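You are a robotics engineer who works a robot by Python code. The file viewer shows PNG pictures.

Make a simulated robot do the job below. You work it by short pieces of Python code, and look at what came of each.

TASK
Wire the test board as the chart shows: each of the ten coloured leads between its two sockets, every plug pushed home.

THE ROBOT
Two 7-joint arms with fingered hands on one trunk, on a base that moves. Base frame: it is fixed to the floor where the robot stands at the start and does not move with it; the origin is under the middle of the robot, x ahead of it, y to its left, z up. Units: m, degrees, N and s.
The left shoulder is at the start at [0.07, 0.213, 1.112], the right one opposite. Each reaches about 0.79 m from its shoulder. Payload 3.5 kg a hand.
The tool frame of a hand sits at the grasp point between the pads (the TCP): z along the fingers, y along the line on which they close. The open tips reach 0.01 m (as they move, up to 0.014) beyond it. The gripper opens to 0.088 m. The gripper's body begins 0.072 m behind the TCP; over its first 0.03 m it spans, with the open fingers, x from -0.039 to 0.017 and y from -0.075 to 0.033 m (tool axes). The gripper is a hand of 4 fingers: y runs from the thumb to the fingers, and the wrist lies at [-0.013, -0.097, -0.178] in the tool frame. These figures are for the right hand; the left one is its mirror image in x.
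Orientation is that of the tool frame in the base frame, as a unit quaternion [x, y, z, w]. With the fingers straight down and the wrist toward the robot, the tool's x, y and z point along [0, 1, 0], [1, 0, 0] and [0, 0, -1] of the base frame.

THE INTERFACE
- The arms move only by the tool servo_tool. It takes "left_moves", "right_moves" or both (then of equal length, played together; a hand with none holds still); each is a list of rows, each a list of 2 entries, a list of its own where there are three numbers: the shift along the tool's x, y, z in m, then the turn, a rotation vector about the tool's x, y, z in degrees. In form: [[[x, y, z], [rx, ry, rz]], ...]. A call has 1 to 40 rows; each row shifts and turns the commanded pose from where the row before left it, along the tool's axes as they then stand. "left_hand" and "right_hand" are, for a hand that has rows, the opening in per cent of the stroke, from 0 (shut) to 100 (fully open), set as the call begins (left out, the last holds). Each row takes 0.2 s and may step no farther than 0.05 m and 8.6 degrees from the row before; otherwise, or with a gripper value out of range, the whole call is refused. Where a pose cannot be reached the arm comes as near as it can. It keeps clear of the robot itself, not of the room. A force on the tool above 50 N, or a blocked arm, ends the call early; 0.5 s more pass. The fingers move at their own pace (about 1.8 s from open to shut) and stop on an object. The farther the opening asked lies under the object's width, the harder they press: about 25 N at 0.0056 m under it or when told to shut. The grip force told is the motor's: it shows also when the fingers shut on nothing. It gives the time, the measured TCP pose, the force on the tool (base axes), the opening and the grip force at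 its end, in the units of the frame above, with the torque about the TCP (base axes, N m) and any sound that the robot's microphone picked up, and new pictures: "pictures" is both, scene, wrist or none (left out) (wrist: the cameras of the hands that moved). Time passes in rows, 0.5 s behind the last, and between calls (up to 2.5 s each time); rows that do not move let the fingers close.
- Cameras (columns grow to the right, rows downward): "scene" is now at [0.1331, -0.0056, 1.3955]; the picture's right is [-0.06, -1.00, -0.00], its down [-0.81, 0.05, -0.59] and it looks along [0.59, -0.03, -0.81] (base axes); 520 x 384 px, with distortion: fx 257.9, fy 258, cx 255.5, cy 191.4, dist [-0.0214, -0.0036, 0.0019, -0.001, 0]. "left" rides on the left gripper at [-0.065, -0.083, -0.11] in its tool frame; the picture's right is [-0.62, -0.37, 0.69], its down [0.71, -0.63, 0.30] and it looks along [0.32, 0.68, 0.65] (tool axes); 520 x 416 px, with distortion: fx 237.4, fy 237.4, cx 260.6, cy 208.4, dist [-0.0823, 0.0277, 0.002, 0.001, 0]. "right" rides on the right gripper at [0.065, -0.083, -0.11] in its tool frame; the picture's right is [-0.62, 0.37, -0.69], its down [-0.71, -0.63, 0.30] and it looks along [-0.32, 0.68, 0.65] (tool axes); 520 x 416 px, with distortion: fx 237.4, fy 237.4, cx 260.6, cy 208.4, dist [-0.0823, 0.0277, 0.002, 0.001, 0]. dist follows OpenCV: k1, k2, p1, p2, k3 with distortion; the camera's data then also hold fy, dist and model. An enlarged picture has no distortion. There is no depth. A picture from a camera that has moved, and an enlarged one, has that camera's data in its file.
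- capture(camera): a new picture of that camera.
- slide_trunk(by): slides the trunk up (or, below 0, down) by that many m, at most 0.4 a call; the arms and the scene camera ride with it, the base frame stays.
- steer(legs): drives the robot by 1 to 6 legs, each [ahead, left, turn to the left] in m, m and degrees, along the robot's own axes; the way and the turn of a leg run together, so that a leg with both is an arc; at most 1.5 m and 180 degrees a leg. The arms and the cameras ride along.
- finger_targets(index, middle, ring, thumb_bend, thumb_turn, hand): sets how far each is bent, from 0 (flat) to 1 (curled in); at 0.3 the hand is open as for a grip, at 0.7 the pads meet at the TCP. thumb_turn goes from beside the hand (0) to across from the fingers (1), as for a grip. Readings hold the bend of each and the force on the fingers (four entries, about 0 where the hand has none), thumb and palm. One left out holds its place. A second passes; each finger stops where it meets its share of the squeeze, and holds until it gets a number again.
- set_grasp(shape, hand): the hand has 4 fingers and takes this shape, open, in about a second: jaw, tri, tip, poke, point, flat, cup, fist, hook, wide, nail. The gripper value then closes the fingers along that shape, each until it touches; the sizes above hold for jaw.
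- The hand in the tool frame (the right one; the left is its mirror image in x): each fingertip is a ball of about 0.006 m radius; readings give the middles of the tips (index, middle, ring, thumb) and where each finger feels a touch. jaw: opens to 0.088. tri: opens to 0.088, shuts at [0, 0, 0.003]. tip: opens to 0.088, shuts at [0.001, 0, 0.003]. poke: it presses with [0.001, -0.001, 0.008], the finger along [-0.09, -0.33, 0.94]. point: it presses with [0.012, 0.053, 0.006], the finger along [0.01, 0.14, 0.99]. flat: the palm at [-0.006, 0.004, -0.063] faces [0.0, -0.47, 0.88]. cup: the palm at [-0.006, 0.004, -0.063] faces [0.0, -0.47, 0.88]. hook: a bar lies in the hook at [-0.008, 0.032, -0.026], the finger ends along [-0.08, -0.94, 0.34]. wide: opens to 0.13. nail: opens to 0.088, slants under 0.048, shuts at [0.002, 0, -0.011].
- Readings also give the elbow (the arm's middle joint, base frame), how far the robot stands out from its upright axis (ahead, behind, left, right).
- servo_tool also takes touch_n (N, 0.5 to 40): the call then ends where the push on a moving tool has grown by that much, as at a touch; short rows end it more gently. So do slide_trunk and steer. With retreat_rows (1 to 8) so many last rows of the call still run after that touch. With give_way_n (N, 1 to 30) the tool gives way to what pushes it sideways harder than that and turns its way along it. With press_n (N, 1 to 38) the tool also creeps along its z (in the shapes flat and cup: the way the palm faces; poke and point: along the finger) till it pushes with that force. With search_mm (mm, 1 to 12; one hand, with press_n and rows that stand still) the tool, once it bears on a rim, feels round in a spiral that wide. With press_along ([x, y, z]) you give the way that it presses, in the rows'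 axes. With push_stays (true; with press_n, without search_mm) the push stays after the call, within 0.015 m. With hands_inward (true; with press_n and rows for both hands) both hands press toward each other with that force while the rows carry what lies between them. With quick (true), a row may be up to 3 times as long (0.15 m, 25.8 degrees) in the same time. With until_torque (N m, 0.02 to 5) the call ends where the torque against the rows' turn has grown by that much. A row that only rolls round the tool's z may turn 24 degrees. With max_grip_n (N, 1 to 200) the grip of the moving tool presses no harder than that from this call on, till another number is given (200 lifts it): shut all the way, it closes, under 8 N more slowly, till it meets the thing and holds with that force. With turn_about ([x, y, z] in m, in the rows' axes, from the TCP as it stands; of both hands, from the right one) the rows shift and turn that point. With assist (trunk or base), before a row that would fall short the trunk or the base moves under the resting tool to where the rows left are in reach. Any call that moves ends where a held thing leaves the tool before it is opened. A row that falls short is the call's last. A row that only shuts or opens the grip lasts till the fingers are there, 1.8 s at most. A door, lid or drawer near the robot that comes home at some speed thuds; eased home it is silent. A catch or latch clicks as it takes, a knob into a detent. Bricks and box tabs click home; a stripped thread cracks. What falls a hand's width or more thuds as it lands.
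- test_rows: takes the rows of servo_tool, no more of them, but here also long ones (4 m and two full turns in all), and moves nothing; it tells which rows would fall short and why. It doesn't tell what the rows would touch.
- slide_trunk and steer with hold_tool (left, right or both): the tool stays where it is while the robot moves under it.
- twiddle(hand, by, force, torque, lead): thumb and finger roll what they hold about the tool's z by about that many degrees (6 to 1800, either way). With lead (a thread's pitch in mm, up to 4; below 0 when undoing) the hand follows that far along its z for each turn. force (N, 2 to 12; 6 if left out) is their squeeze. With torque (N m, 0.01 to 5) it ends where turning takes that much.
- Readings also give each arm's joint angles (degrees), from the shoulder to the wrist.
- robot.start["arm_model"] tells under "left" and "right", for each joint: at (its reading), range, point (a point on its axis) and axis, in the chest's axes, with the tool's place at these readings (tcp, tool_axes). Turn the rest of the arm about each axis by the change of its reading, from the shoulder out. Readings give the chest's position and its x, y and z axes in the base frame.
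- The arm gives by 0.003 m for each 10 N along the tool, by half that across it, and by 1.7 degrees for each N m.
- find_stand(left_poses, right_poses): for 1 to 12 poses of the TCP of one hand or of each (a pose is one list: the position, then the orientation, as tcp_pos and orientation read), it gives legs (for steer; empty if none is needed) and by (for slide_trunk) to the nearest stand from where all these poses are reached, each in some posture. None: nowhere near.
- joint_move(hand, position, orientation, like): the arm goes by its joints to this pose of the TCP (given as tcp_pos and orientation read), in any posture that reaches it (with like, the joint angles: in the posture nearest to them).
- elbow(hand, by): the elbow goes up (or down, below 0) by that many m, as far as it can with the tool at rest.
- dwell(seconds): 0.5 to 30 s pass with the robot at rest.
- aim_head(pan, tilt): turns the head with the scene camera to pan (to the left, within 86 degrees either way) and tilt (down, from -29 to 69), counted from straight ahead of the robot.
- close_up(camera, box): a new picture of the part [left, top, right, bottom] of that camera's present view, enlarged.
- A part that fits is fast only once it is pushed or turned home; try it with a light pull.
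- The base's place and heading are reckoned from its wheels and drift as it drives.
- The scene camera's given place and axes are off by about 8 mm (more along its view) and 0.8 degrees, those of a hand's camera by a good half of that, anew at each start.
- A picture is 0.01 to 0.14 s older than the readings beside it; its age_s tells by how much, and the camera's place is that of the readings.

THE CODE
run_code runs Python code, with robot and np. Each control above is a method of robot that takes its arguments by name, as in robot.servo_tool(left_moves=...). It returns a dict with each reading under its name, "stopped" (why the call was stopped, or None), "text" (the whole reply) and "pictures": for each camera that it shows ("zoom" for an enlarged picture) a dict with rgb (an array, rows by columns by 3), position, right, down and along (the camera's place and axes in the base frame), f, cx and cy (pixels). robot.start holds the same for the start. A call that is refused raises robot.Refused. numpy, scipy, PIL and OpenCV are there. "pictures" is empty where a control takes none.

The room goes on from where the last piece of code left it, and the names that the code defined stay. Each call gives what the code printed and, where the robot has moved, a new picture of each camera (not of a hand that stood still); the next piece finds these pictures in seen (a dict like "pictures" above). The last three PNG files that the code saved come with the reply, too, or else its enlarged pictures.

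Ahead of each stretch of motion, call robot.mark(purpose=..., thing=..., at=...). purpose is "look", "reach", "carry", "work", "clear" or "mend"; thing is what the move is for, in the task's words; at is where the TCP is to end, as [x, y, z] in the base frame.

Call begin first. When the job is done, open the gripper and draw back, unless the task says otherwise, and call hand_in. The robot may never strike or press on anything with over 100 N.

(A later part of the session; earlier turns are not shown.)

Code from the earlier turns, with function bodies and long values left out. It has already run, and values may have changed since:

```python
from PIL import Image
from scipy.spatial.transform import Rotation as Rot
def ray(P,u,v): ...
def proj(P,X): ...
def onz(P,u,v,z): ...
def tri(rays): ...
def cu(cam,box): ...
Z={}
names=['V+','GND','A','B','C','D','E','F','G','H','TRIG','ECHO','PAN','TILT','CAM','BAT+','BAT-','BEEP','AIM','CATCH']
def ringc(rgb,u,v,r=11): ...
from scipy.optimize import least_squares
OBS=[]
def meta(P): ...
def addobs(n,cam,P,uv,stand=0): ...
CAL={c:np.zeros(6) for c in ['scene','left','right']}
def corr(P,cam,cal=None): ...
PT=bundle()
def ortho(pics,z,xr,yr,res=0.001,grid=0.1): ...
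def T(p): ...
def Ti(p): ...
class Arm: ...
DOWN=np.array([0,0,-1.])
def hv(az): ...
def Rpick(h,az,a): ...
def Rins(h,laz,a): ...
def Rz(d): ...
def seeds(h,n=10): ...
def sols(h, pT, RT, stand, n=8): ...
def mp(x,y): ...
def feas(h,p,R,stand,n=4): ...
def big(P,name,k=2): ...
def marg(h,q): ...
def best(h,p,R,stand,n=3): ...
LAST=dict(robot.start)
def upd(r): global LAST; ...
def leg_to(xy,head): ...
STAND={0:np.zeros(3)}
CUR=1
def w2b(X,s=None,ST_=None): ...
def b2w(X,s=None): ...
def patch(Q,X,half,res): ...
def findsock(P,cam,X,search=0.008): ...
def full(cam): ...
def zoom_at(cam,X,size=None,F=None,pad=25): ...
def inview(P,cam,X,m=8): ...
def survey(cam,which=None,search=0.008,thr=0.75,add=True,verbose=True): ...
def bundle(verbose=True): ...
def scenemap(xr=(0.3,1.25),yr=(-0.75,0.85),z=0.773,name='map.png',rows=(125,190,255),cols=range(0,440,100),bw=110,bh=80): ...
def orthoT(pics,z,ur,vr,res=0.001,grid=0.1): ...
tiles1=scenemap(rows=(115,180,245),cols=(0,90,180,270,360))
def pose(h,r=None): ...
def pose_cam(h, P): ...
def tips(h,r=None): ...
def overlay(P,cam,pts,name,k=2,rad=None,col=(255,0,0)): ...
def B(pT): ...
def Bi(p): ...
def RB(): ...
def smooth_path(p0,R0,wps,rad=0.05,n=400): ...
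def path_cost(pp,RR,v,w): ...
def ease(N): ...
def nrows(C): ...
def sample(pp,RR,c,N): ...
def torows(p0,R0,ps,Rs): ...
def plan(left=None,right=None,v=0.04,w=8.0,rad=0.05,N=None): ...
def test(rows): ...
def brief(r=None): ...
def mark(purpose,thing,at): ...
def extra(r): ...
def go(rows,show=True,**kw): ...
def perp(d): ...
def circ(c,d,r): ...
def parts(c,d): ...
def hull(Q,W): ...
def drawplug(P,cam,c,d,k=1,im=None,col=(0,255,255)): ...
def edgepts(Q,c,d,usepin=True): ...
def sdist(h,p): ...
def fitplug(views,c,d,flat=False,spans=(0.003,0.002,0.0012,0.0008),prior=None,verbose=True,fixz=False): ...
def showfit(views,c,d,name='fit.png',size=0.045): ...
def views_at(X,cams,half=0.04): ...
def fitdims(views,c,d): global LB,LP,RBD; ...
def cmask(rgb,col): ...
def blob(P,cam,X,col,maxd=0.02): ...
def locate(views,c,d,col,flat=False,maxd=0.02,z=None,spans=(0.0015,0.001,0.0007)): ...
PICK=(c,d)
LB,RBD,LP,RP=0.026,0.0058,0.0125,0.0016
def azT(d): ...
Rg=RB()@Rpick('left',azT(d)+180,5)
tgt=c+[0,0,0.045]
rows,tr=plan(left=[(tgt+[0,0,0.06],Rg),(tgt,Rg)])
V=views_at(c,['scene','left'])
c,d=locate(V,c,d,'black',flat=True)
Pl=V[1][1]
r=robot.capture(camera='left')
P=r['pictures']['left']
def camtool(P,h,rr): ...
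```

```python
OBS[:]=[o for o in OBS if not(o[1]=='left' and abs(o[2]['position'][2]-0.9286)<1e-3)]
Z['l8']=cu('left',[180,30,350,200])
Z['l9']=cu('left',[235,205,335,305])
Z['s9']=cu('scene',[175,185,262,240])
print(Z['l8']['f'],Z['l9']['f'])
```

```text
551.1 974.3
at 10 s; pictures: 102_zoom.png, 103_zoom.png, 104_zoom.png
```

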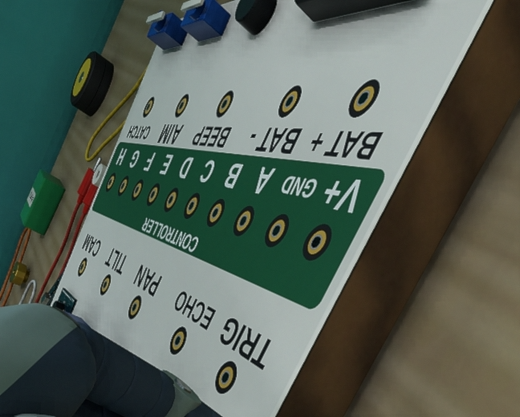

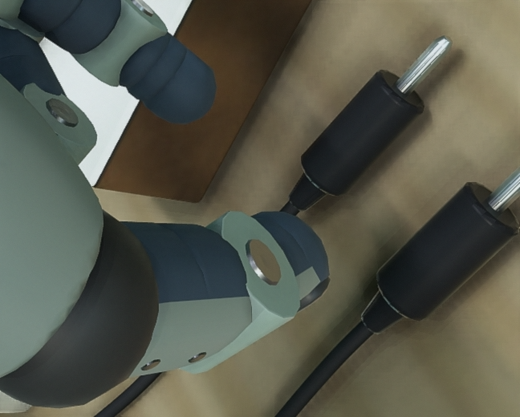

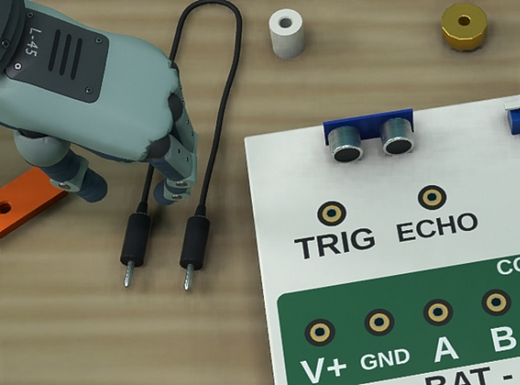

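```python
MT={'right':np.array([0.065,-0.083,-0.11]),'left':np.array([-0.065,-0.083,-0.11])}
def orth(M): U,_,Vt=np.linalg.svd(M);return U@Vt
_Rl=np.array([[-0.6196,0.7144,0.3252],[-0.3675,-0.6301,0.684],[0.6935,0.3043,0.653]])
MR={'left':orth(_Rl),'right':orth(_Rl*np.array([[1,-1,-1],[-1,1,1],[-1,1,1]]))}
def toolcam(P,h):
    Q=meta(P);Q['position']=MT[h];Q['right'],Q['down'],Q['along']=MR[h].T;return Q
def tool_from_cam(P,h):
    R=orth(np.array([P['right'],P['down'],P['along']]).T)@MR[h].T;return np.array(P['position'])-R@MT[h],R
FIX=[]  # (cam, meta, uv, X, sigma_m)
ft=np.array(LAST['left_fingertips'])
FIX.append(('left',toolcam(Z['l9'],'left'),(182,92),ft[0],0.0008));FIX.append(('left',toolcam(Z['l9'],'left'),(291,252),ft[3],0.001))
tp=tips('left');FIX.append(('scene',meta(Z['s9']),(94,189),tp[3],0.002));FIX.append(('scene',meta(Z['s9']),(167,193),tp[0],0.002))
lp={'V+':(317,242),'GND':(277,230),'A':(244,220),'B':(216,212),'C':(192,204),'D':(172,198),'E':(154,193),'F':(137,188),'G':(123,184),'H':(111,181),'BAT+':(364,98),'BAT-':(290,100),'BEEP':(225,103),'AIM':(182,105),'CATCH':(149,107),'TRIG':(226,376),'ECHO':(178,339),'PAN':(135,307),'TILT':(106,284),'CAM':(82,267)}
for n,uv in lp.items():
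    X=onz(corr(Z['l8'],'left'),*uv,PT[n][2]);p,s,Xn=findsock(Z['l8'],'left',X,0.003)
    if s>0.7 and np.linalg.norm(p-uv)<2.5: addobs(n,'left',Z['l8'],p,1)
    else: print('skip',n,s)
addobs('bk2tip','left',Z['l9'],(446,38),1);addobs('bk2tip','scene',Z['s9'],(189,290),1);addobs('bk1tip','scene',Z['s9'],(127,288),1);addobs('bk1tip','left',Pl,(437,157),1)
VS=[0.0007,0.08]
def bundle(verbose=True):
    from collections import Counter
    cnt=Counter(o[0] for o in OBS);pts=sorted(n for n in cnt if cnt[n]>1);idx={n:i for i,n in enumerate(pts)}
    OB=[o for o in OBS if o[0] in idx]
    X0=np.array([PT[n] if n in PT else b2w(tri([ray(corr(o[2],o[1]),o[3],o[4]) for o in OB if o[0]==n])[0]) for n in pts])
    cams=['scene','left','right'];sts=[s for s in STAND if s!=0]
    keys=[(o[1],tuple(np.round(o[2]['position'],4)),tuple(np.round(o[2]['along'],3)),o[5]) for o in OB];uk=sorted(set(keys));gi=np.array([uk.index(k) for k in keys])
    pos=np.array([o[2]['position'] for o in OB]);Rm=orth(np.array([np.array([o[2]['right'],o[2]['down'],o[2]['along']]).T for o in OB]))
    xy=np.array([[(o[3]-o[2]['cx'])/o[2]['f'],(o[4]-o[2]['cy'])/o[2]['f']] for o in OB]);ff=np.array([o[2]['f'] for o in OB])
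    sig=np.array([0.5 if o[0] in names else 1.5 for o in OB]);ci=np.array([cams.index(o[1]) for o in OB]);pi=np.array([idx[o[0]] for o in OB]);si=np.array([o[5] for o in OB])
    fc=np.array([cams.index(o[0]) for o in FIX]);fL=np.array([orth(np.array([o[1]['right'],o[1]['down'],o[1]['along']]))@(o[3]-o[1]['position']) for o in FIX])
    fxy=np.array([[(o[2][0]-o[1]['cx'])/o[1]['f'],(o[2][1]-o[1]['cy'])/o[1]['f']] for o in FIX]);fs=np.array([o[4] for o in FIX])
    ns=len(sts);ng=len(uk);sock=[idx[n] for n in names]
    def unpack(x):
        cal=x[:18].reshape(3,6);stv={0:np.zeros(3),**{s:x[18+3*i:21+3*i] for i,s in enumerate(sts)}};g=x[18+3*ns:18+3*ns+6*ng].reshape(ng,6);X=x[18+3*ns+6*ng:].reshape(-1,3);return cal,stv,g,X
    def fixres(cal):
        c=cal[fc];L=Rot.from_rotvec(c[:,3:]).inv().apply(fL-c[:,:3]);return (L[:,:2]-fxy*L[:,2:])
    def f(x):
        cal,stv,g,X=unpack(x);W=X[pi].copy()
        for s in sts: W[si==s]=w2b(W[si==s],s,stv)
        c=cal[ci]+g[gi];L=np.einsum('nji,nj->ni',Rm,W-pos)-c[:,:3];L=Rot.from_rotvec(c[:,3:]).inv().apply(L)
        r=[((L[:,:2]/L[:,2:]-xy)*(ff/sig)[:,None]).ravel(),(fixres(cal)/fs[:,None]).ravel()]
        r+=[cal[0,:3]/0.006,cal[0,3:]/np.radians(0.7),cal[1:,:3].ravel()/0.004,cal[1:,3:].ravel()/np.radians(0.4)]
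        r+=[g[:,:3].ravel()/VS[0],g[:,3:].ravel()/np.radians(VS[1])]
        for s in sts: r.append(stv[s]/[0.02,0.02,0.02])
        zs=X[sock,2];r.append((zs-zs.mean())/0.0001)
        return np.concatenate(r)
    x0=np.concatenate([CAL[c] for c in cams]+[STAND[s] for s in sts]+[np.zeros(6*ng),X0.ravel()])
    s=least_squares(f,x0,x_scale=0.001,loss='soft_l1',f_scale=2.0)
    cal,stv,g,X=unpack(s.x);sd=np.sqrt(np.diag(np.linalg.inv(s.jac.T@s.jac)))
    for i,c in enumerate(cams): CAL[c]=cal[i].copy()
    for k in sts: STAND[k]=stv[k].copy()
    for n,i in idx.items(): PT[n]=X[i].copy()
    global VIEWDEV;VIEWDEV=list(zip(uk,g))
    if verbose:
        print('cost',round(s.cost,1),len(s.fun),'view dev',np.round(np.abs(g[:,:3]).max()*1000,2),np.round(np.degrees(np.abs(g[:,3:]).max()),3),'fix res mm',np.round(fixres(cal)*1000,1).tolist())
        for i,c in enumerate(cams): print(c,np.round(CAL[c][:3]*1000,1),np.round(np.degrees(CAL[c][3:]),2),'sd',np.round(sd[6*i:6*i+3]*1000,1),np.round(np.degrees(sd[6*i+3:6*i+6]),2))
        print('stand',CUR,STAND[CUR]*[1000,1000,57.3],'V+',PT['V+'],'H',PT['H'],'pitch',np.linalg.norm(PT['H']-PT['V+'])/9,'sd',sd[-3*len(pts):].reshape(-1,3)[idx['D']]*1000)
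bundle()
c=w2b(PT['bk1tip'])-PICK[1]*(LB/2+LP);V=views_at(c,['scene','left']);c,d=locate(V,c,PICK[1],'black',flat=True);showfit(V,c,d)
overlay(Z['l9'],'left',tips('left')[[0,3]],'a.png',k=1,rad=0.006);
```

```text
skip D 0.65583074
skip E 0.59929943
skip F 0.54417306
skip G 0.506195
skip H 0.4808217
skip AIM 0.54931957
skip CATCH 0.4601714
skip PAN 0.6659135
skip TILT 0.5291037
skip CAM 0.4398763
cost 19.0 397 view dev 0.43 0.042 fix res mm [[1.1, -0.7], [-1.7, 1.0], [-0.4, -0.5], [-1.7, 0.3]]
scene [-4.3 -4.2 -9.8] [-1.09  0.3  -0.87] sd [2.3 1.8 2.4] [0.13 0.19 0.21]
left [-3.4  6.3  5. ] [0.04 0.2  0.35] sd [0.8 0.8 1.4] [0.19 0.13 0.18]
right [-1.3 -3.4  1.4] [ 0.53 -0.14  0.45] sd [2.  1.8 2. ] [0.22 0.17 0.19]
stand 1 [-2.7238  2.9566  0.2416] V+ [ 0.6626 -0.0543  0.7972] H [ 0.765  -0.2838  0.7972] pitch 0.027924963716530242 sd [1.6204 1.5307 1.4241]
ray miss mm [0.5 0.5]
fit n 89 inl 0.76 T [ 0.6972 -0.1373  0.7641] dirT [-0.976  0.218 -0.   ]
at 10 s; pictures: fit.png, a.png
```

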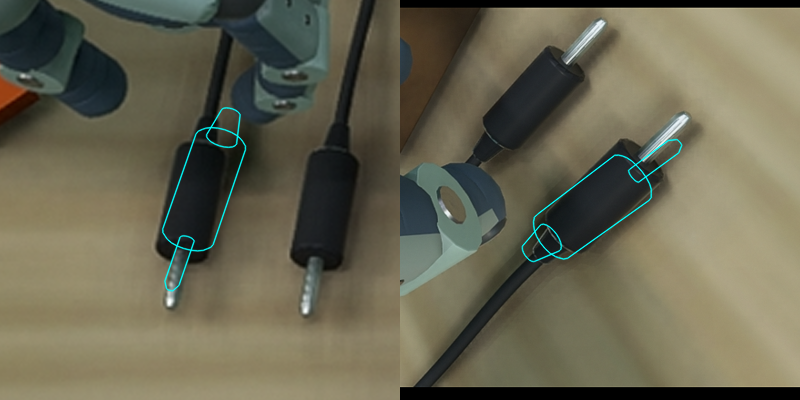

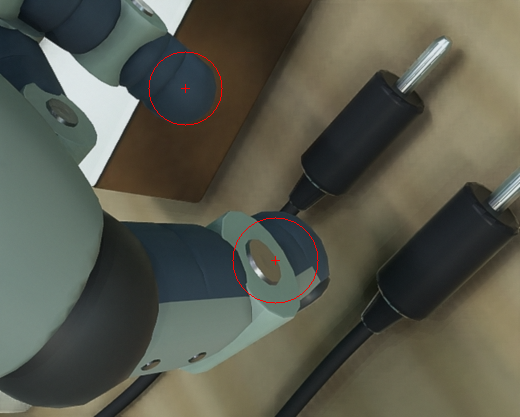

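```python
d=RB()@hv(175);c=w2b(PT['bk1tip'])-d*(LB/2+LP);print(Bi(c))
c,d=fitplug(V,c,d,flat=True,spans=(0.002,0.0015,0.001,0.0007));showfit(V,c,d)
sv=(LB,RBD,LP);fitdims(V,c,d);LB,RBD,LP=sv
Image.fromarray(np.hstack([(cmask(P['rgb'],'black')[:385]*255).astype(np.uint8) for _,P in V])).save('m.png')
```

```text
[ 0.6913 -0.1355  0.7668]
fit n 147 inl 0.93 T [ 0.6922 -0.1354  0.7673] dirT [-0.996  0.09   0.   ]
[25.59  5.69 12.53] [ 0.692  -0.1354  0.7673] [-0.9823 -0.1873 -0.0009]
at 10 s; pictures: fit.png, m.png
```

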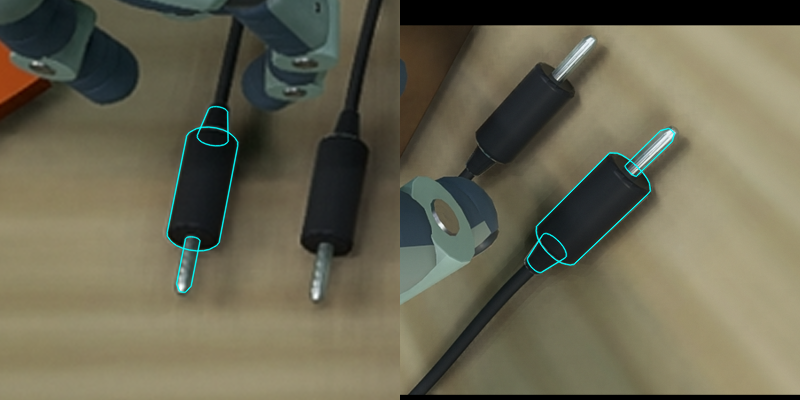

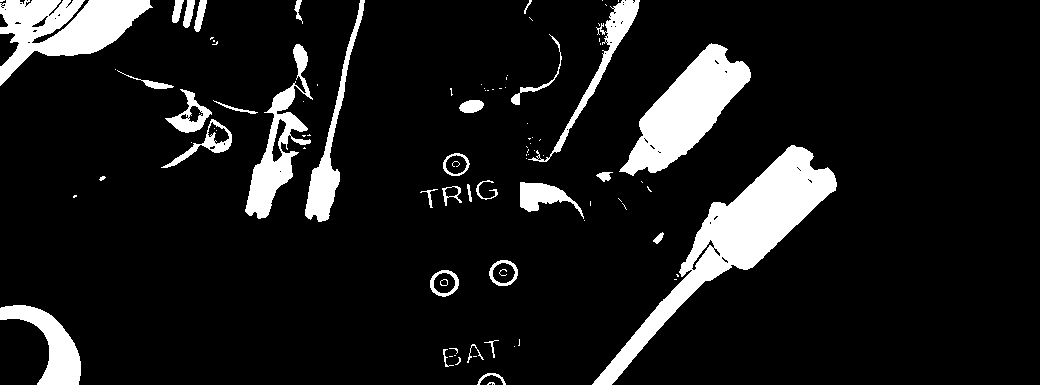

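```python
LB,RBD,LP,RP=0.0256,0.0057,0.0125,0.0016
PICK=(c,d)
def pose(h,r=None):
    r=LAST if r is None else r
    return np.array(r[h+'_tcp_pos']),Rot.from_quat(r[h+'_orientation']).as_matrix()
Rg=RB()@Rpick('left',azT(d)+180,5)
mid=(np.array(LAST['left_fingertips'][0])+LAST['left_fingertips'][3])/2
tg=c+d*0.002-Rg@mid
rows,tr=plan(left=[(tg+[0,0,0.025],Rg),(tg+[0,0,0.004],Rg)],v=0.015)
r=go(rows)
still=lambda n:[[[0,0,0],[0,0,0]]]*n
r=go({'left_moves':still(5)},press_n=2.5)
print(Bi(tips('left')[0]),Bi(tips('left')[3]),r['left_finger forces'],Bi(c))
V=views_at(c,['scene','left']);showfit(V,c,d)
```

```text
>> left joints allow a turn about the tool's z of: [140.0, -210.0]
left T [ 0.6897 -0.137   0.7728] F [0.2, -0.1, -0.9] w 0.0237 gf 0.0 q [101.3, 15.3, 7.6, 76.6, -30.1, -28.8, -96.1] elb [0.53 0.   1.19]
right T [ 0.6046 -0.6496  1.0672] F [-0.8, -0.3, -0.1] w 0.086 gf 0.0 q [158.6, -3.9, -51.5, 125.6, -44.1, -7.6, -23.6] elb [ 0.37 -0.5   1.43]
>> left joints allow a turn about the tool's z of: [140.0, -330.0]
left T [ 0.6898 -0.1357  0.7693] F [-0.5, 0.1, 4.4] w 0.0238 gf 0.2 q [100.6, 15.2, 7.7, 75.9, -30.2, -28.7, -96.1] elb [0.54 0.   1.19]
right T [ 0.6044 -0.6496  1.0673] F [0.3, -0.2, 0.0] w 0.086 gf 0.0 q [158.6, -3.9, -51.5, 125.6, -44.1, -7.5, -23.6] elb [ 0.37 -0.5   1.43]
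[ 0.688  -0.1512  0.7666] [ 0.6921 -0.1178  0.7668] [0.5, 0.0, 0.1, 0.1, 4.5, 0.0] [ 0.6922 -0.1354  0.7673]
at 13 s; pictures: scene, left, fit.png
```

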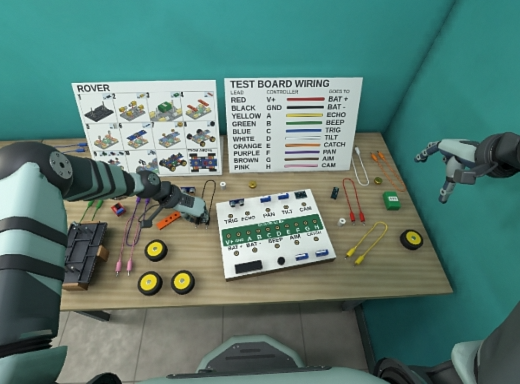

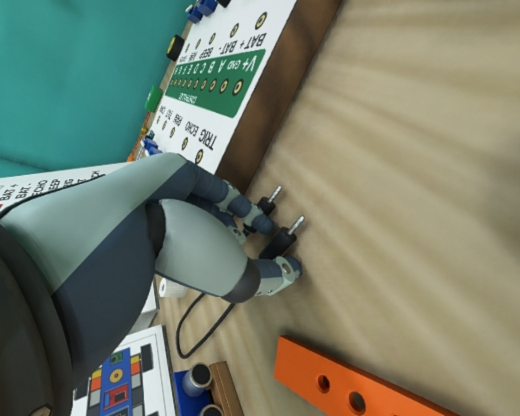

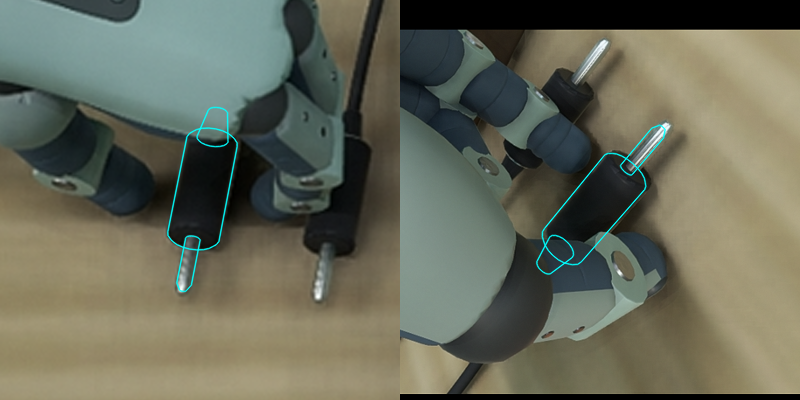

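```python
mark('reach','black lead',pose('left')[0])
r=go({'left_moves':[[[0,0,-0.0006],[0,0,0]]]+still(3)},left_hand=0,max_grip_n=10)
print(r['left_fingertips'],r['left_finger forces'],r['left_bend'])
V=views_at(c,['scene','left']);showfit(V,c,d)
```

```text
>> left joints allow a turn about the tool's z of: [140.0, -210.0]
left T [ 0.6899 -0.1383  0.7703] F [-1.1, -0.7, 2.8] w 0.0054 gf 9.7 q [100.6, 15.2, 7.8, 75.9, -30.3, -28.8, -96.1] elb [0.54 0.   1.19]
right T [ 0.6048 -0.6498  1.067 ] F [-0.1, 0.5, 0.7] w 0.086 gf 0.0 q [158.5, -3.9, -51.4, 125.5, -44.1, -7.5, -23.6] elb [ 0.37 -0.5   1.43]
[[-0.0013, 0.0101, 0.0034], [0.0066, -0.0027, -0.0414], [0.0204, -0.006, -0.0483], [0.0002, -0.0101, 0.0029]] [9.1, 0.0, 0.0, 0.0, 7.2, 0.0] [0.65, 0.94, 0.96, 0.67, 1.0]
at 14 s; pictures: scene, left, fit.png
```

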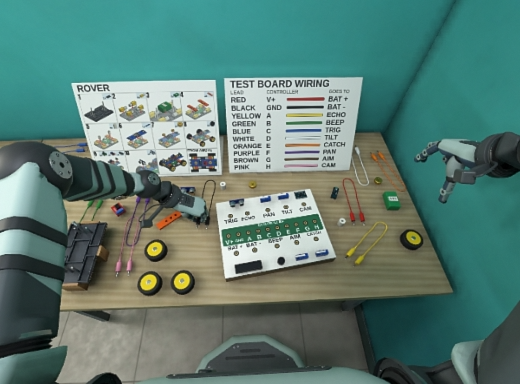

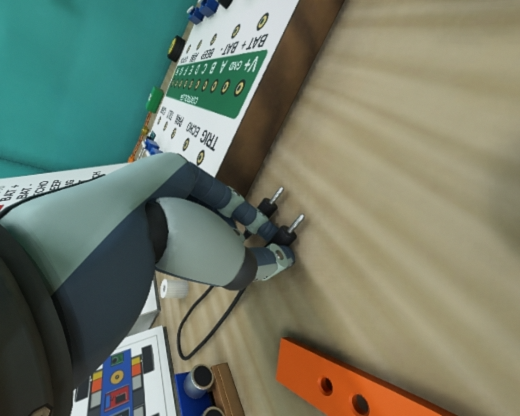

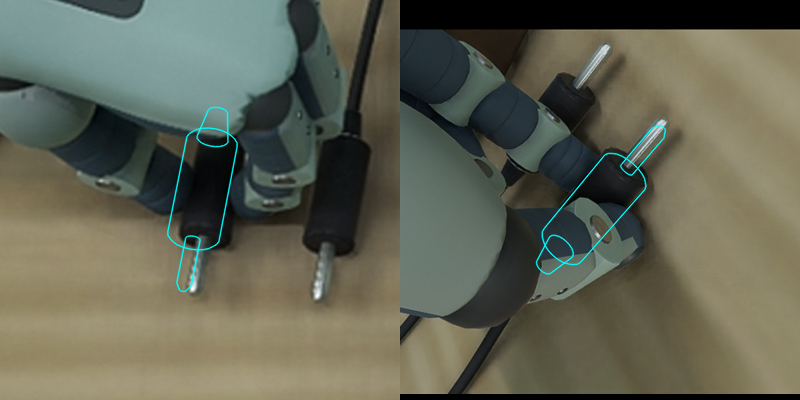

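```python
p,R=pose('left')
top=B([0.685,-0.15,1.135])
rows,tr=plan(left=[(p+[0,0,0.05],R),(top,R)],v=0.025);print(len(rows['left_moves']));test(rows)
mark('carry','black lead',top)
r=go(rows)
print(r['left_fingertips'],r['left_finger forces'])
Z['a']=cu('scene',[140,60,300,230])
```

```text
18
TEST: every row is in reach
left fingertips at the last pose, as now bent (base frame): [[0.698, 0.036, 1.129], [0.699, 0.05, 1.175], [0.712, 0.055, 1.183], [0.695, 0.056, 1.13]]
>> left joints allow a turn about the tool's z of: [30.0, -150.0]
left T [ 0.6866 -0.1503  1.1331] F [0.5, 0.4, 0.1] w 0.0057 gf 10.4 q [148.3, 19.3, 12.6, 85.5, -29.9, -60.0, -69.6] elb [0.42 0.02 1.38]
right T [ 0.6049 -0.6495  1.0671] F [-0.7, 0.0, 0.3] w 0.086 gf 0.1 q [158.5, -3.9, -51.4, 125.5, -44.1, -7.5, -23.6] elb [ 0.37 -0.5   1.43]
[[-0.0026, 0.0095, 0.004], [0.0069, -0.002, -0.0478], [0.0214, -0.0033, -0.0549], [-0.0027, -0.0093, 0.0023]] [9.9, 0.0, 0.1, 0.0, 10.0, 0.0]
at 19 s; pictures: scene, left, 124_zoom.png
```

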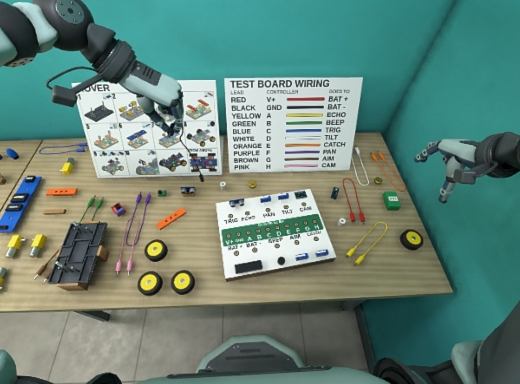

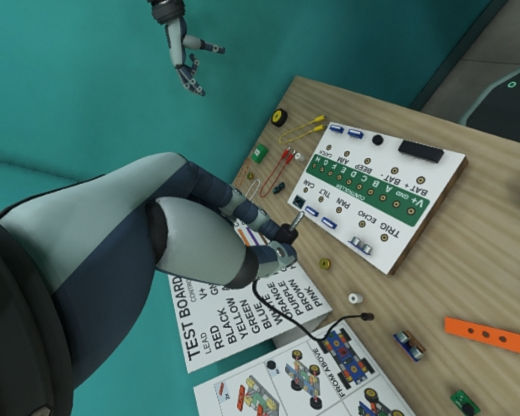

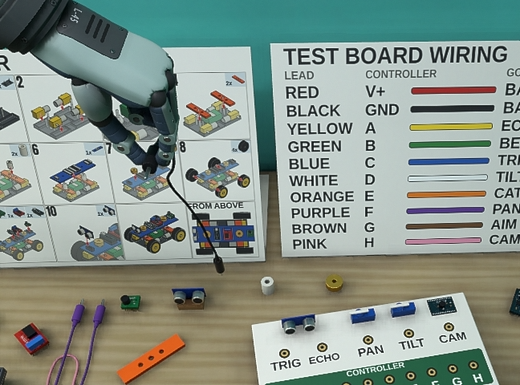

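```python
Z['a']=cu('scene',[165,115,235,195]);Z['b']=cu('left',[240,255,400,385]);Z['c']=cu('scene',[165,115,235,195])
print(Z['a']['age_s'],Z['b']['age_s'],np.abs(Z['a']['rgb'].astype(int)-Z['c']['rgb']).mean())
```

```text
0.035 0.034 0.921095571095571
at 22 s; pictures: 126_zoom.png, 127_zoom.png, 128_zoom.png
```

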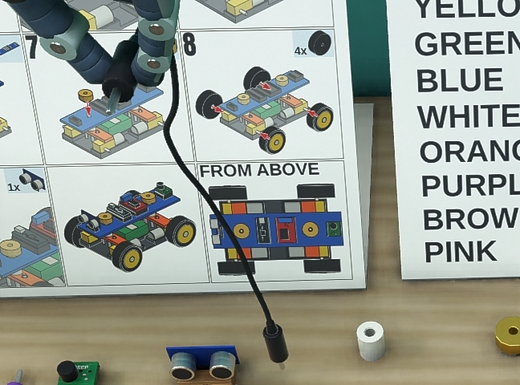

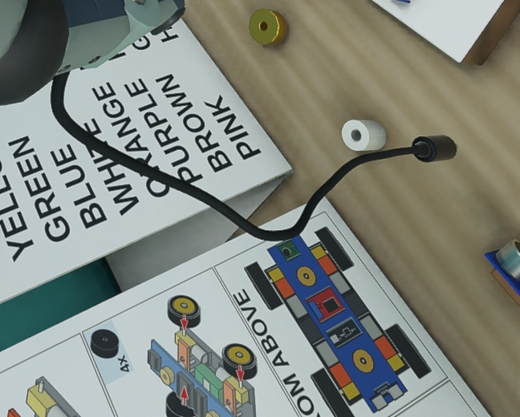

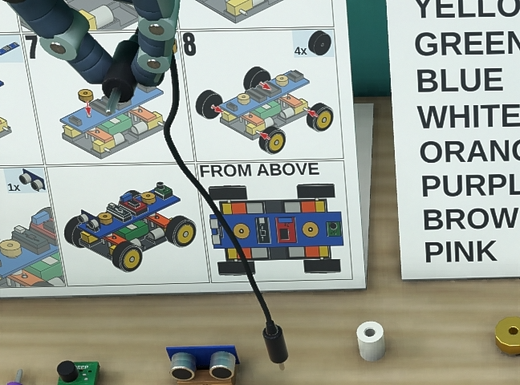

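```python
Qa,Qb=corr(Z['a'],'scene'),corr(Z['b'],'left')
c2,e=tri([ray(Qa,276,347),ray(Qb,437,148)]);print(Bi(c2),e)
V=views_at(c2,['scene','left','right']);c2,d2=locate(V,c2,DOWN+0.0,'black');showfit(V,c2,d2)
# cord: match points along the two traces by epipolar distance
ta=np.array([(176,55),(176,90),(171,112),(171,135),(184,163),(200,185),(222,218),(243,255),(258,290),(270,322)],float)
tb=np.array([(61,75),(57,100),(66,122),(95,146),(140,167),(190,189),(230,215),(262,232),(295,234),(312,205),(335,175),(370,157),(412,150)],float)
tbi=np.array([np.interp(np.linspace(0,len(tb)-1,300),range(len(tb)),tb[:,k]) for k in(0,1)]).T
for p in ta:
    rs=[tri([ray(Qa,*p),ray(Qb,*q)]) for q in tbi];j=int(np.argmin([r[1][0] for r in rs]));print(np.round(Bi(rs[j][0]),3),j,round(rs[j][1][0]*1000,1))
Z['d']=cu('left',[255,195,330,265]);big(Z['d'],'a.png',1)
```

```text
[ 0.7611 -0.1584  0.8419] [np.float64(8.87053002620894e-05), np.float64(8.870530026219224e-05)]
not in view right
ray miss mm [0.3 0.3]
fit n 123 inl 0.99 T [ 0.7612 -0.1585  0.845 ] dirT [-0.022 -0.016 -1.   ]
[ 0.75  -0.151  1.081] 89 0.1
[ 0.755 -0.145  1.056] 120 0.1
[ 0.759 -0.138  1.038] 144 0.0
[ 0.764 -0.133  1.018] 172 0.0
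[ 0.77  -0.133  0.992] 197 0.1
[ 0.768 -0.139  0.978] 217 0.0
[ 0.764 -0.147  0.957] 243 0.1
[ 0.762 -0.153  0.928] 265 0.1
[ 0.762 -0.157  0.897] 284 0.0
[ 0.762 -0.159  0.866] 299 0.4
at 22 s; pictures: fit.png, a.png
```

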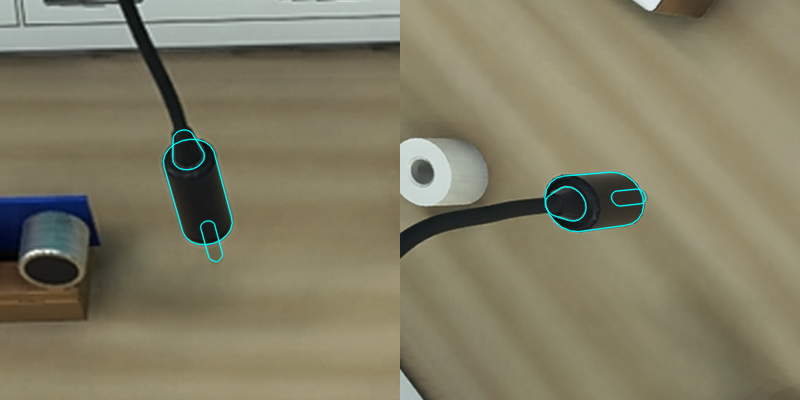

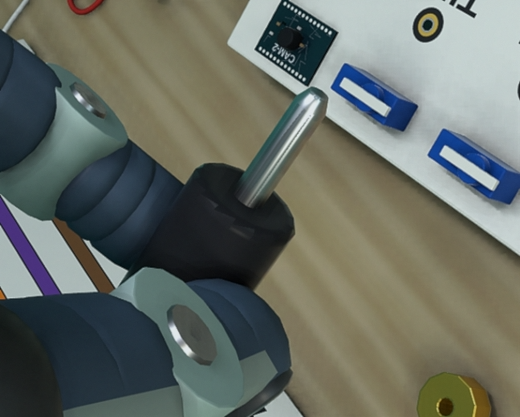

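```python
HANG=(c2,d2)
AG=72
Rr=RB()@Rins('right',-90,AG)
G=np.array([0,-0.001,0.003])
gp=c2-d2*(LB/2-0.008)     # grip point 8 mm below the body's top
tg=gp-Rr@G
pre=tg+RB()@np.array([0,-0.035,0.008])
rows,tr=plan(right=[(pre+RB()@np.array([0,-0.06,0.04]),Rr),(pre,Rr)]);print(len(rows['right_moves']));test(rows)
mark('reach','black lead',tg)
r=go(rows,right_hand=35)
print(r['right_fingertips'])
F=full('right');overlay(F,'right',list(tips('right')[[0,1,3]])+[c2]+[w2b(PT[n]) for n in names],'a.png',k=2,rad=0.005);
```

```text
17
TEST: every row is in reach
right fingertips at the last pose, as now bent (base frame): [[0.826, 0.045, 0.863], [0.83, 0.033, 0.858], [0.784, -0.01, 0.9], [0.733, 0.011, 0.862]]
>> right joints allow a turn about the tool's z of: [30.0, -90.0]
left T [ 0.6861 -0.1487  1.1339] F [-0.4, -1.2, 0.3] w 0.005 gf 9.9 q [148.6, 19.2, 12.3, 86.1, -29.9, -59.6, -69.8] elb [0.42 0.02 1.39]
right T [ 0.7599 -0.194   0.8619] F [-0.3, 0.2, -0.2] w 0.0323 gf 0.0 q [110.3, -13.3, 33.9, 77.9, 21.9, 9.5, 15.5] elb [ 0.52 -0.41  1.24]
[[0.0076, 0.0219, 0.0034], [-0.007, 0.0209, 0.003], [-0.0212, -0.0061, -0.0464], [0.0, -0.0219, 0.0028]]
at 26 s; pictures: scene, right, a.png
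```

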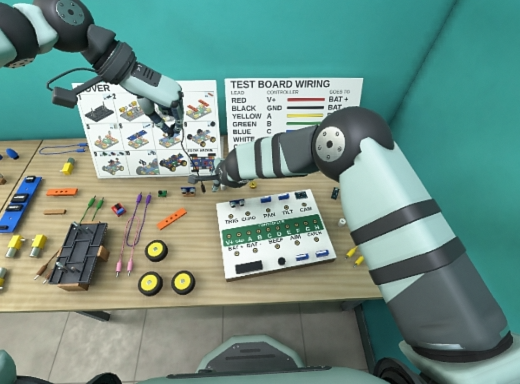

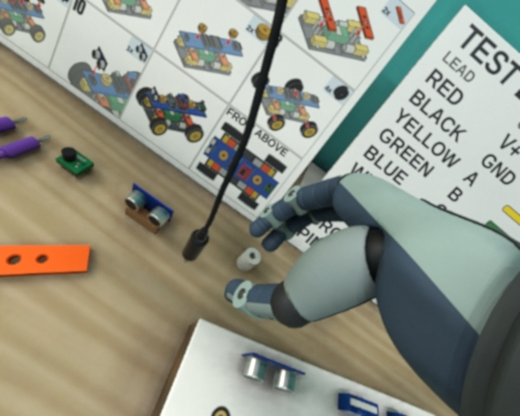

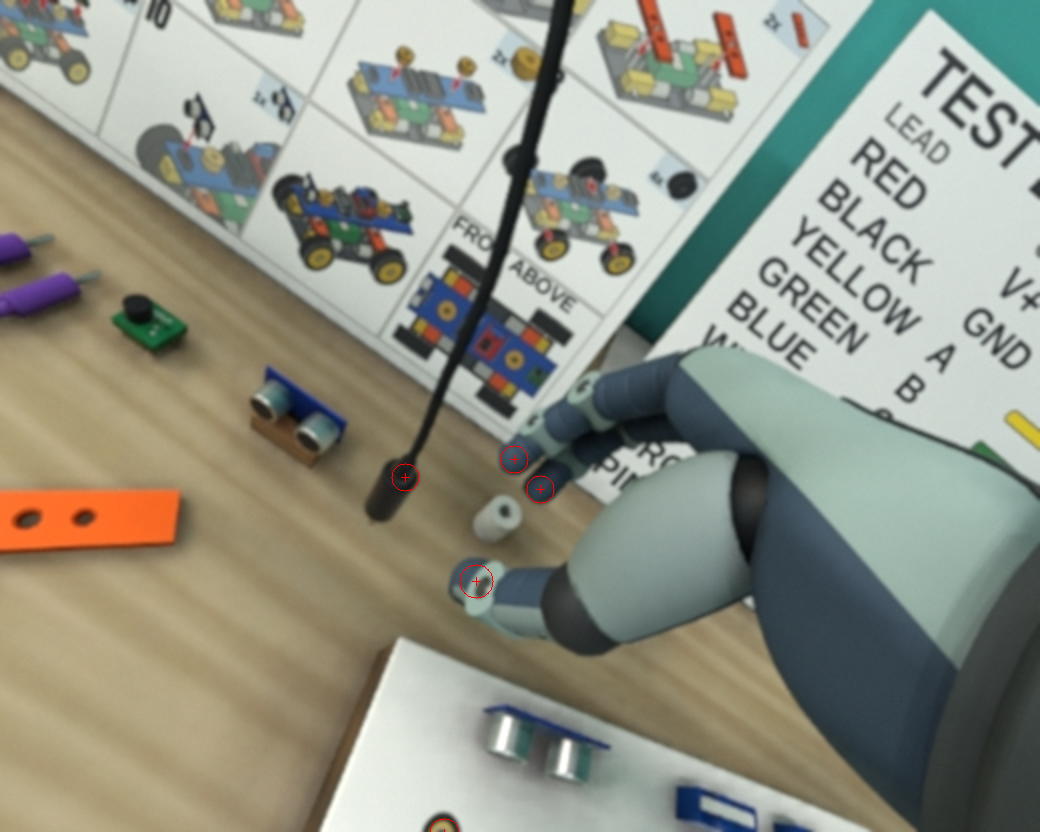

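```python
V=views_at(c2,['scene','left','right'])
c2n,d2n=locate(V[1:],c2,DOWN+0.0,'black');showfit(V,c2n,d2n)
Z['r9']=cu('right',[175,195,305,320]);overlay(Z['r9'],'right',tips('right')[[0,1,3]],'a.png',k=2,rad=0.005)
survey('scene',search=0.004,add=False);survey('left',search=0.006,add=False);survey('right',search=0.006,add=False);
```

```text
ray miss mm [0.8 0.8]
fit n 120 inl 0.85 T [ 0.7541 -0.1576  0.8458] dirT [-0.029 -0.009 -1.   ]
scene V+ 0.84 [0.1 0.1] | scene GND 0.83 [0.  0.1] | scene A 0.8 [0.1 0.1] | scene B 0.8 [0.1 0.1] | scene C 0.79 [0.1 0.1] | scene D 0.78 [0.1 0.1] | scene E 0.79 [0.1 0.1] | scene F 0.76 [0.1 0.1] | scene TRIG 0.82 [0.  0.2] | scene ECHO 0.78 [0.1 0.2] | scene PAN 0.77 [0.1 0.2] | scene TILT 0.77 [0.1 0.1] | scene BAT+ 0.82 [0.1 0.1] | scene BAT- 0.82 [0.1 0.1] | scene BEEP 0.81 [0.1 0.1] | scene AIM 0.81 [0.1 0.1] | scene G 0.8 [0.  0.1] | scene H 0.8 [0.  0.1] | scene CAM 0.79 [0.1 0.1] | scene CATCH 0.82 [-0.   0.1] | 
left B 0.78 [-0.3 -0.8] | left C 0.77 [-0.2 -0.8] | left D 0.74 [-0.2 -0.8] | left E 0.75 [-0.1 -0.7] | left F 0.28 [-1.  -2.3] | left G 0.25 [-0.1  1. ] | left H 0.28 [-3.1  4.2] | left ECHO 0.37 [-0.6 -1.5] | left PAN 0.75 [-0.5 -0.8] | left TILT 0.21 [ 0.7 -6. ] | left CAM 0.38 [5.1 1.4] | left BEEP 0.78 [-0.1 -0.8] | left AIM 0.77 [ 0.  -0.8] | left CATCH 0.75 [ 0.1 -0.7] | left V+ 0.83 [-0.4 -0.8] | left GND 0.81 [-0.4 -0.8] | left A 0.8 [-0.3 -0.8] | left TRIG 0.8 [-0.5 -0.8] | left BAT+ 0.82 [-0.3 -0.8] | left BAT- 0.8 [-0.2 -0.8] |
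at 26 s; pictures: fit.png, a.png
```

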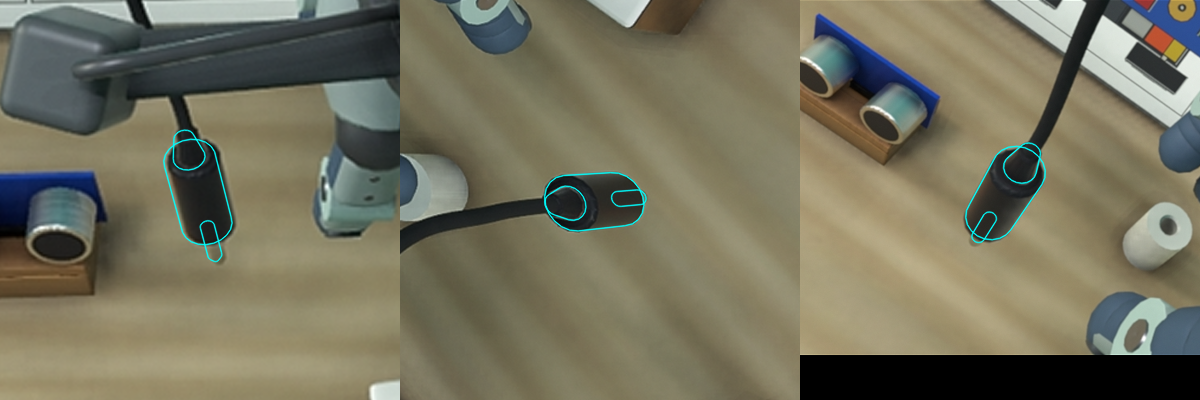

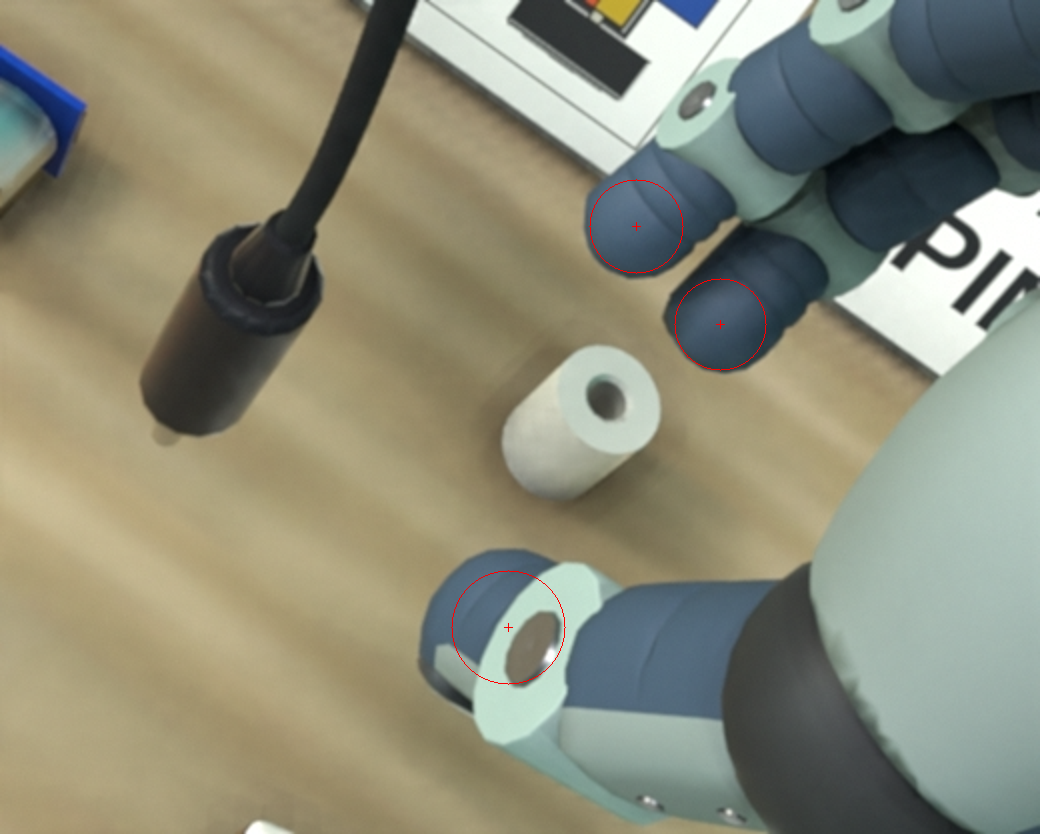

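```python
ft=np.array(LAST['right_fingertips'])
FIX.append(('right',toolcam(Z['r9'],'right'),(317.5,113),ft[0],0.0005));FIX.append(('right',toolcam(Z['r9'],'right'),(359,160),ft[1],0.0005))
for i in range(3):
    V=views_at(c2n,['left','right']);c2n,d2n=locate(V,c2n,DOWN+0.0,'black')
print(robot.capture(camera='scene')['text'])
```

```text
ray miss mm [1.3 1.3]
fit n 119 inl 0.88 T [ 0.7541 -0.1576  0.8458] dirT [-0.03  -0.008 -1.   ]
ray miss mm [1.3 1.3]
fit n 119 inl 0.86 T [ 0.754  -0.1576  0.8459] dirT [-0.03  -0.008 -1.   ]
ray miss mm [0.7 0.7]
fit n 119 inl 0.89 T [ 0.7541 -0.1576  0.8458] dirT [-0.032 -0.007 -0.999]
taken
at 26 s; pictures: 160_zoom.png, 162_zoom.png, 164_zoom.png
```

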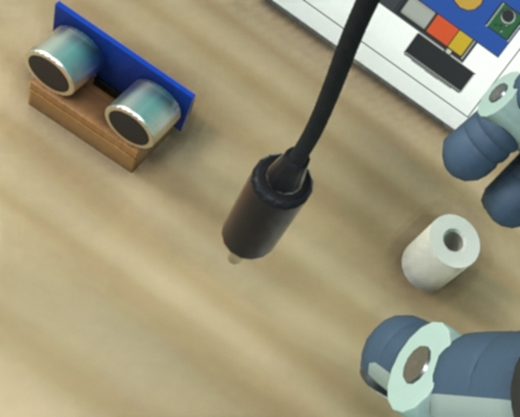

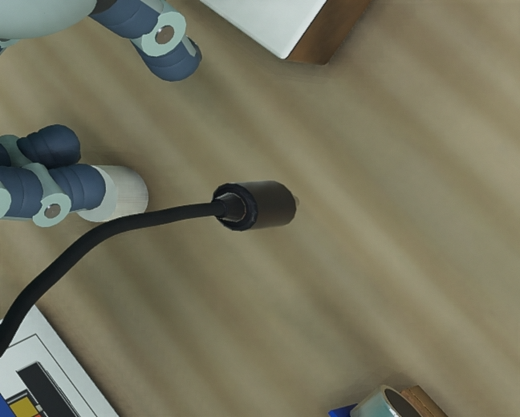

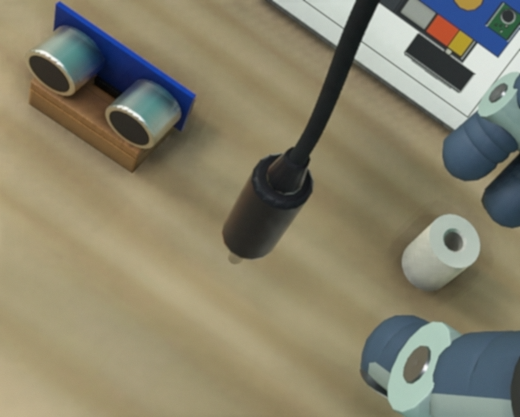

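```python
for i in range(4):
    r=upd(robot.dwell(seconds=0.5));print(r['time_s'],end=' ')
    V=views_at(c2n,['left','right']);c2n,d2n=locate(V,c2n,DOWN+0.0,'black')
showfit(V,c2n,d2n)
```

```text
27.0 ray miss mm [1.5 1.5]
fit n 119 inl 0.88 T [ 0.754  -0.1575  0.846 ] dirT [-0.028 -0.007 -1.   ]
27.5 ray miss mm [1.3 1.3]
fit n 120 inl 0.88 T [ 0.754  -0.1575  0.8459] dirT [-0.026 -0.008 -1.   ]
28.0 ray miss mm [1.3 1.3]
fit n 120 inl 0.9 T [ 0.7541 -0.1575  0.8459] dirT [-0.026 -0.01  -1.   ]
28.5 ray miss mm [1.1 1.1]
fit n 117 inl 0.95 T [ 0.7541 -0.1575  0.8458] dirT [-0.033 -0.007 -0.999]
at 28 s; pictures: scene, fit.png
```

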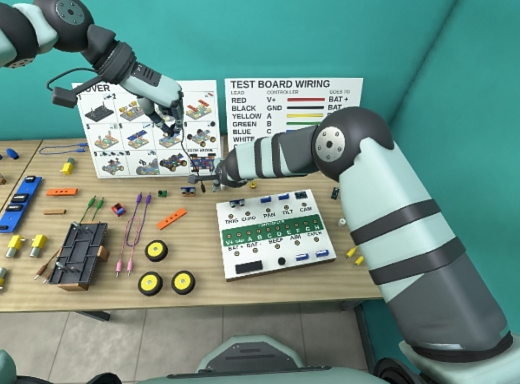

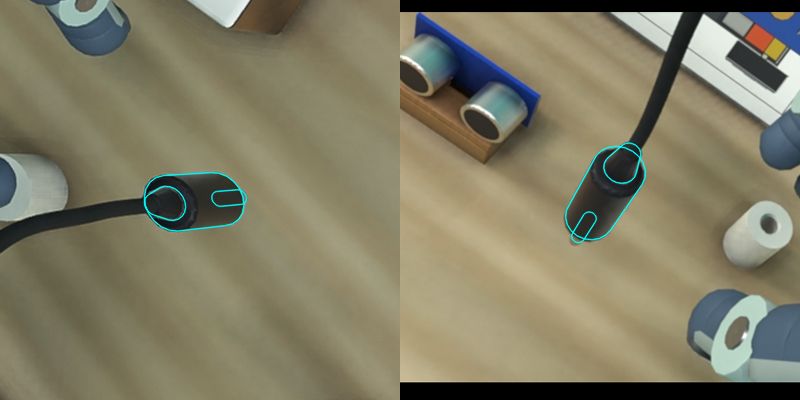

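```python
c2,d2=c2n,d2n
G=np.array([0.0003,0.0,0.003])
gp=c2-d2*(LB/2-0.008);tg=gp-Rr@G
rows,tr=plan(right=[(tg+RB()@np.array([0,-0.018,0.001]),Rr),(tg,Rr)],v=0.012)
mark('reach','black lead',tg)
r=go(rows)
V=views_at(c2,['scene','left','right']);c3,d3=fitplug(V,c2,d2,spans=(0.002,0.001,0.0007));showfit(V,c3,d3)
p,R=pose('right');print('grip point in tool',R.T@(c3-d3*(LB/2-0.008)-p),R.T@d3)
```

```text
>> right joints allow a turn about the tool's z of: [30.0, -90.0]
left T [ 0.6861 -0.1489  1.1341] F [-0.2, 0.3, -1.4] w 0.005 gf 9.8 q [148.6, 20.0, 13.7, 86.3, -27.3, -60.0, -71.2] elb [0.42 0.02 1.38]
right T [ 0.7542 -0.1596  0.8539] F [0.0, 0.4, 1.3] w 0.0323 gf 0.0 q [104.1, -14.3, 43.2, 71.3, 30.4, 11.0, 9.7] elb [ 0.53 -0.4   1.21]
fit n 129 inl 0.79 T [ 0.7551 -0.1579  0.8422] dirT [-0.026 -0.073 -0.997]
grip point in tool [-0.0002  0.0011  0.0072] [-0.381  -0.0251  0.9242]
at 30 s; pictures: scene, right, fit.png
```

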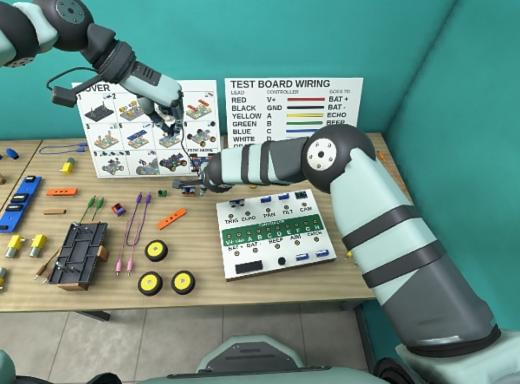

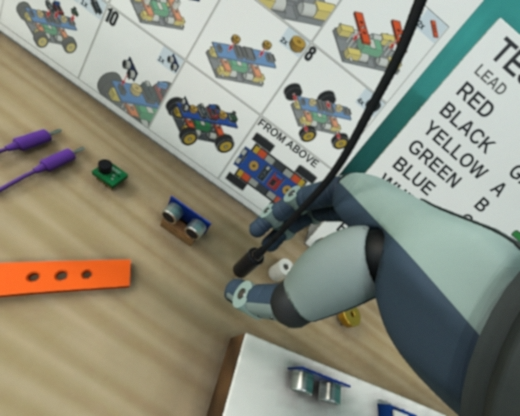

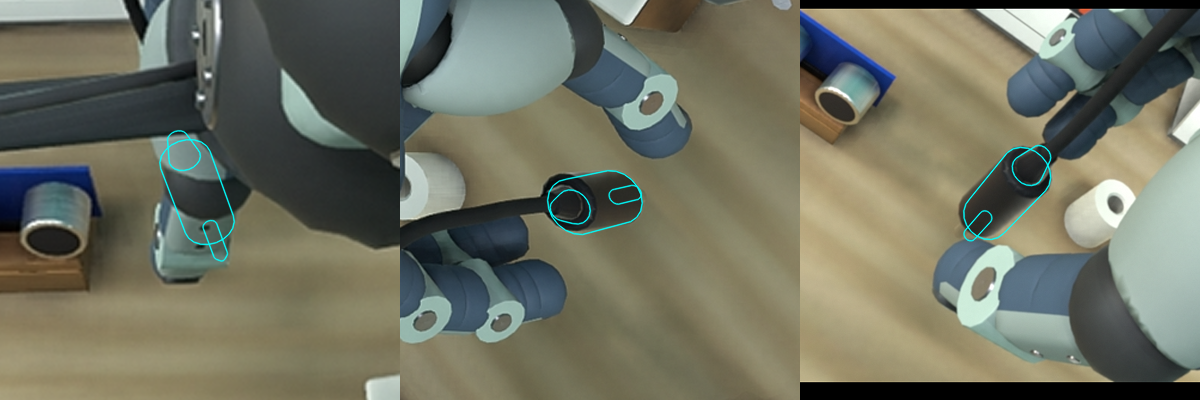

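```python
r=go({'right_moves':still(1)},right_hand=0,max_grip_n=15)
print(r['right_fingertips'],r['right_finger forces'],r['right_bend'])
V=views_at(c2,['left','right'],half=0.025);c3,d3=fitplug(V,c2,d2,spans=(0.002,0.001,0.0007));showfit(V,c3,d3,size=0.03)
p,R=pose('right');print('grip point in tool',R.T@(c3-d3*(LB/2-0.008)-p),R.T@d3)
```

```text
>> right joints allow a turn about the tool's z of: [30.0, -90.0]
left T [ 0.6861 -0.1487  1.1339] F [0.0, -0.2, -0.2] w 0.0056 gf 10.6 q [148.6, 19.9, 13.7, 86.3, -27.4, -60.0, -71.2] elb [0.42 0.02 1.38]
right T [ 0.7543 -0.1595  0.854 ] F [0.1, -0.6, -0.1] w 0.0057 gf 14.6 q [104.1, -14.3, 43.2, 71.3, 30.4, 10.9, 9.7] elb [ 0.53 -0.4   1.21]
[[0.0066, 0.0075, 0.0032], [-0.0066, 0.0084, 0.003], [-0.021, -0.0065, -0.048], [0.0017, -0.0095, 0.0027]] [4.0, 4.3, 0.1, 0.0, 7.4, 0.0] [0.69, 0.69, 0.96, 0.66, 1.0]
fit n 87 inl 0.85 T [ 0.7542 -0.158   0.8464] dirT [ 0.023 -0.003 -1.   ]
grip point in tool [ 0.0006 -0.0003  0.0031] [-0.315   0.0251  0.9487]
at 32 s; pictures: scene, right, fit.png
```

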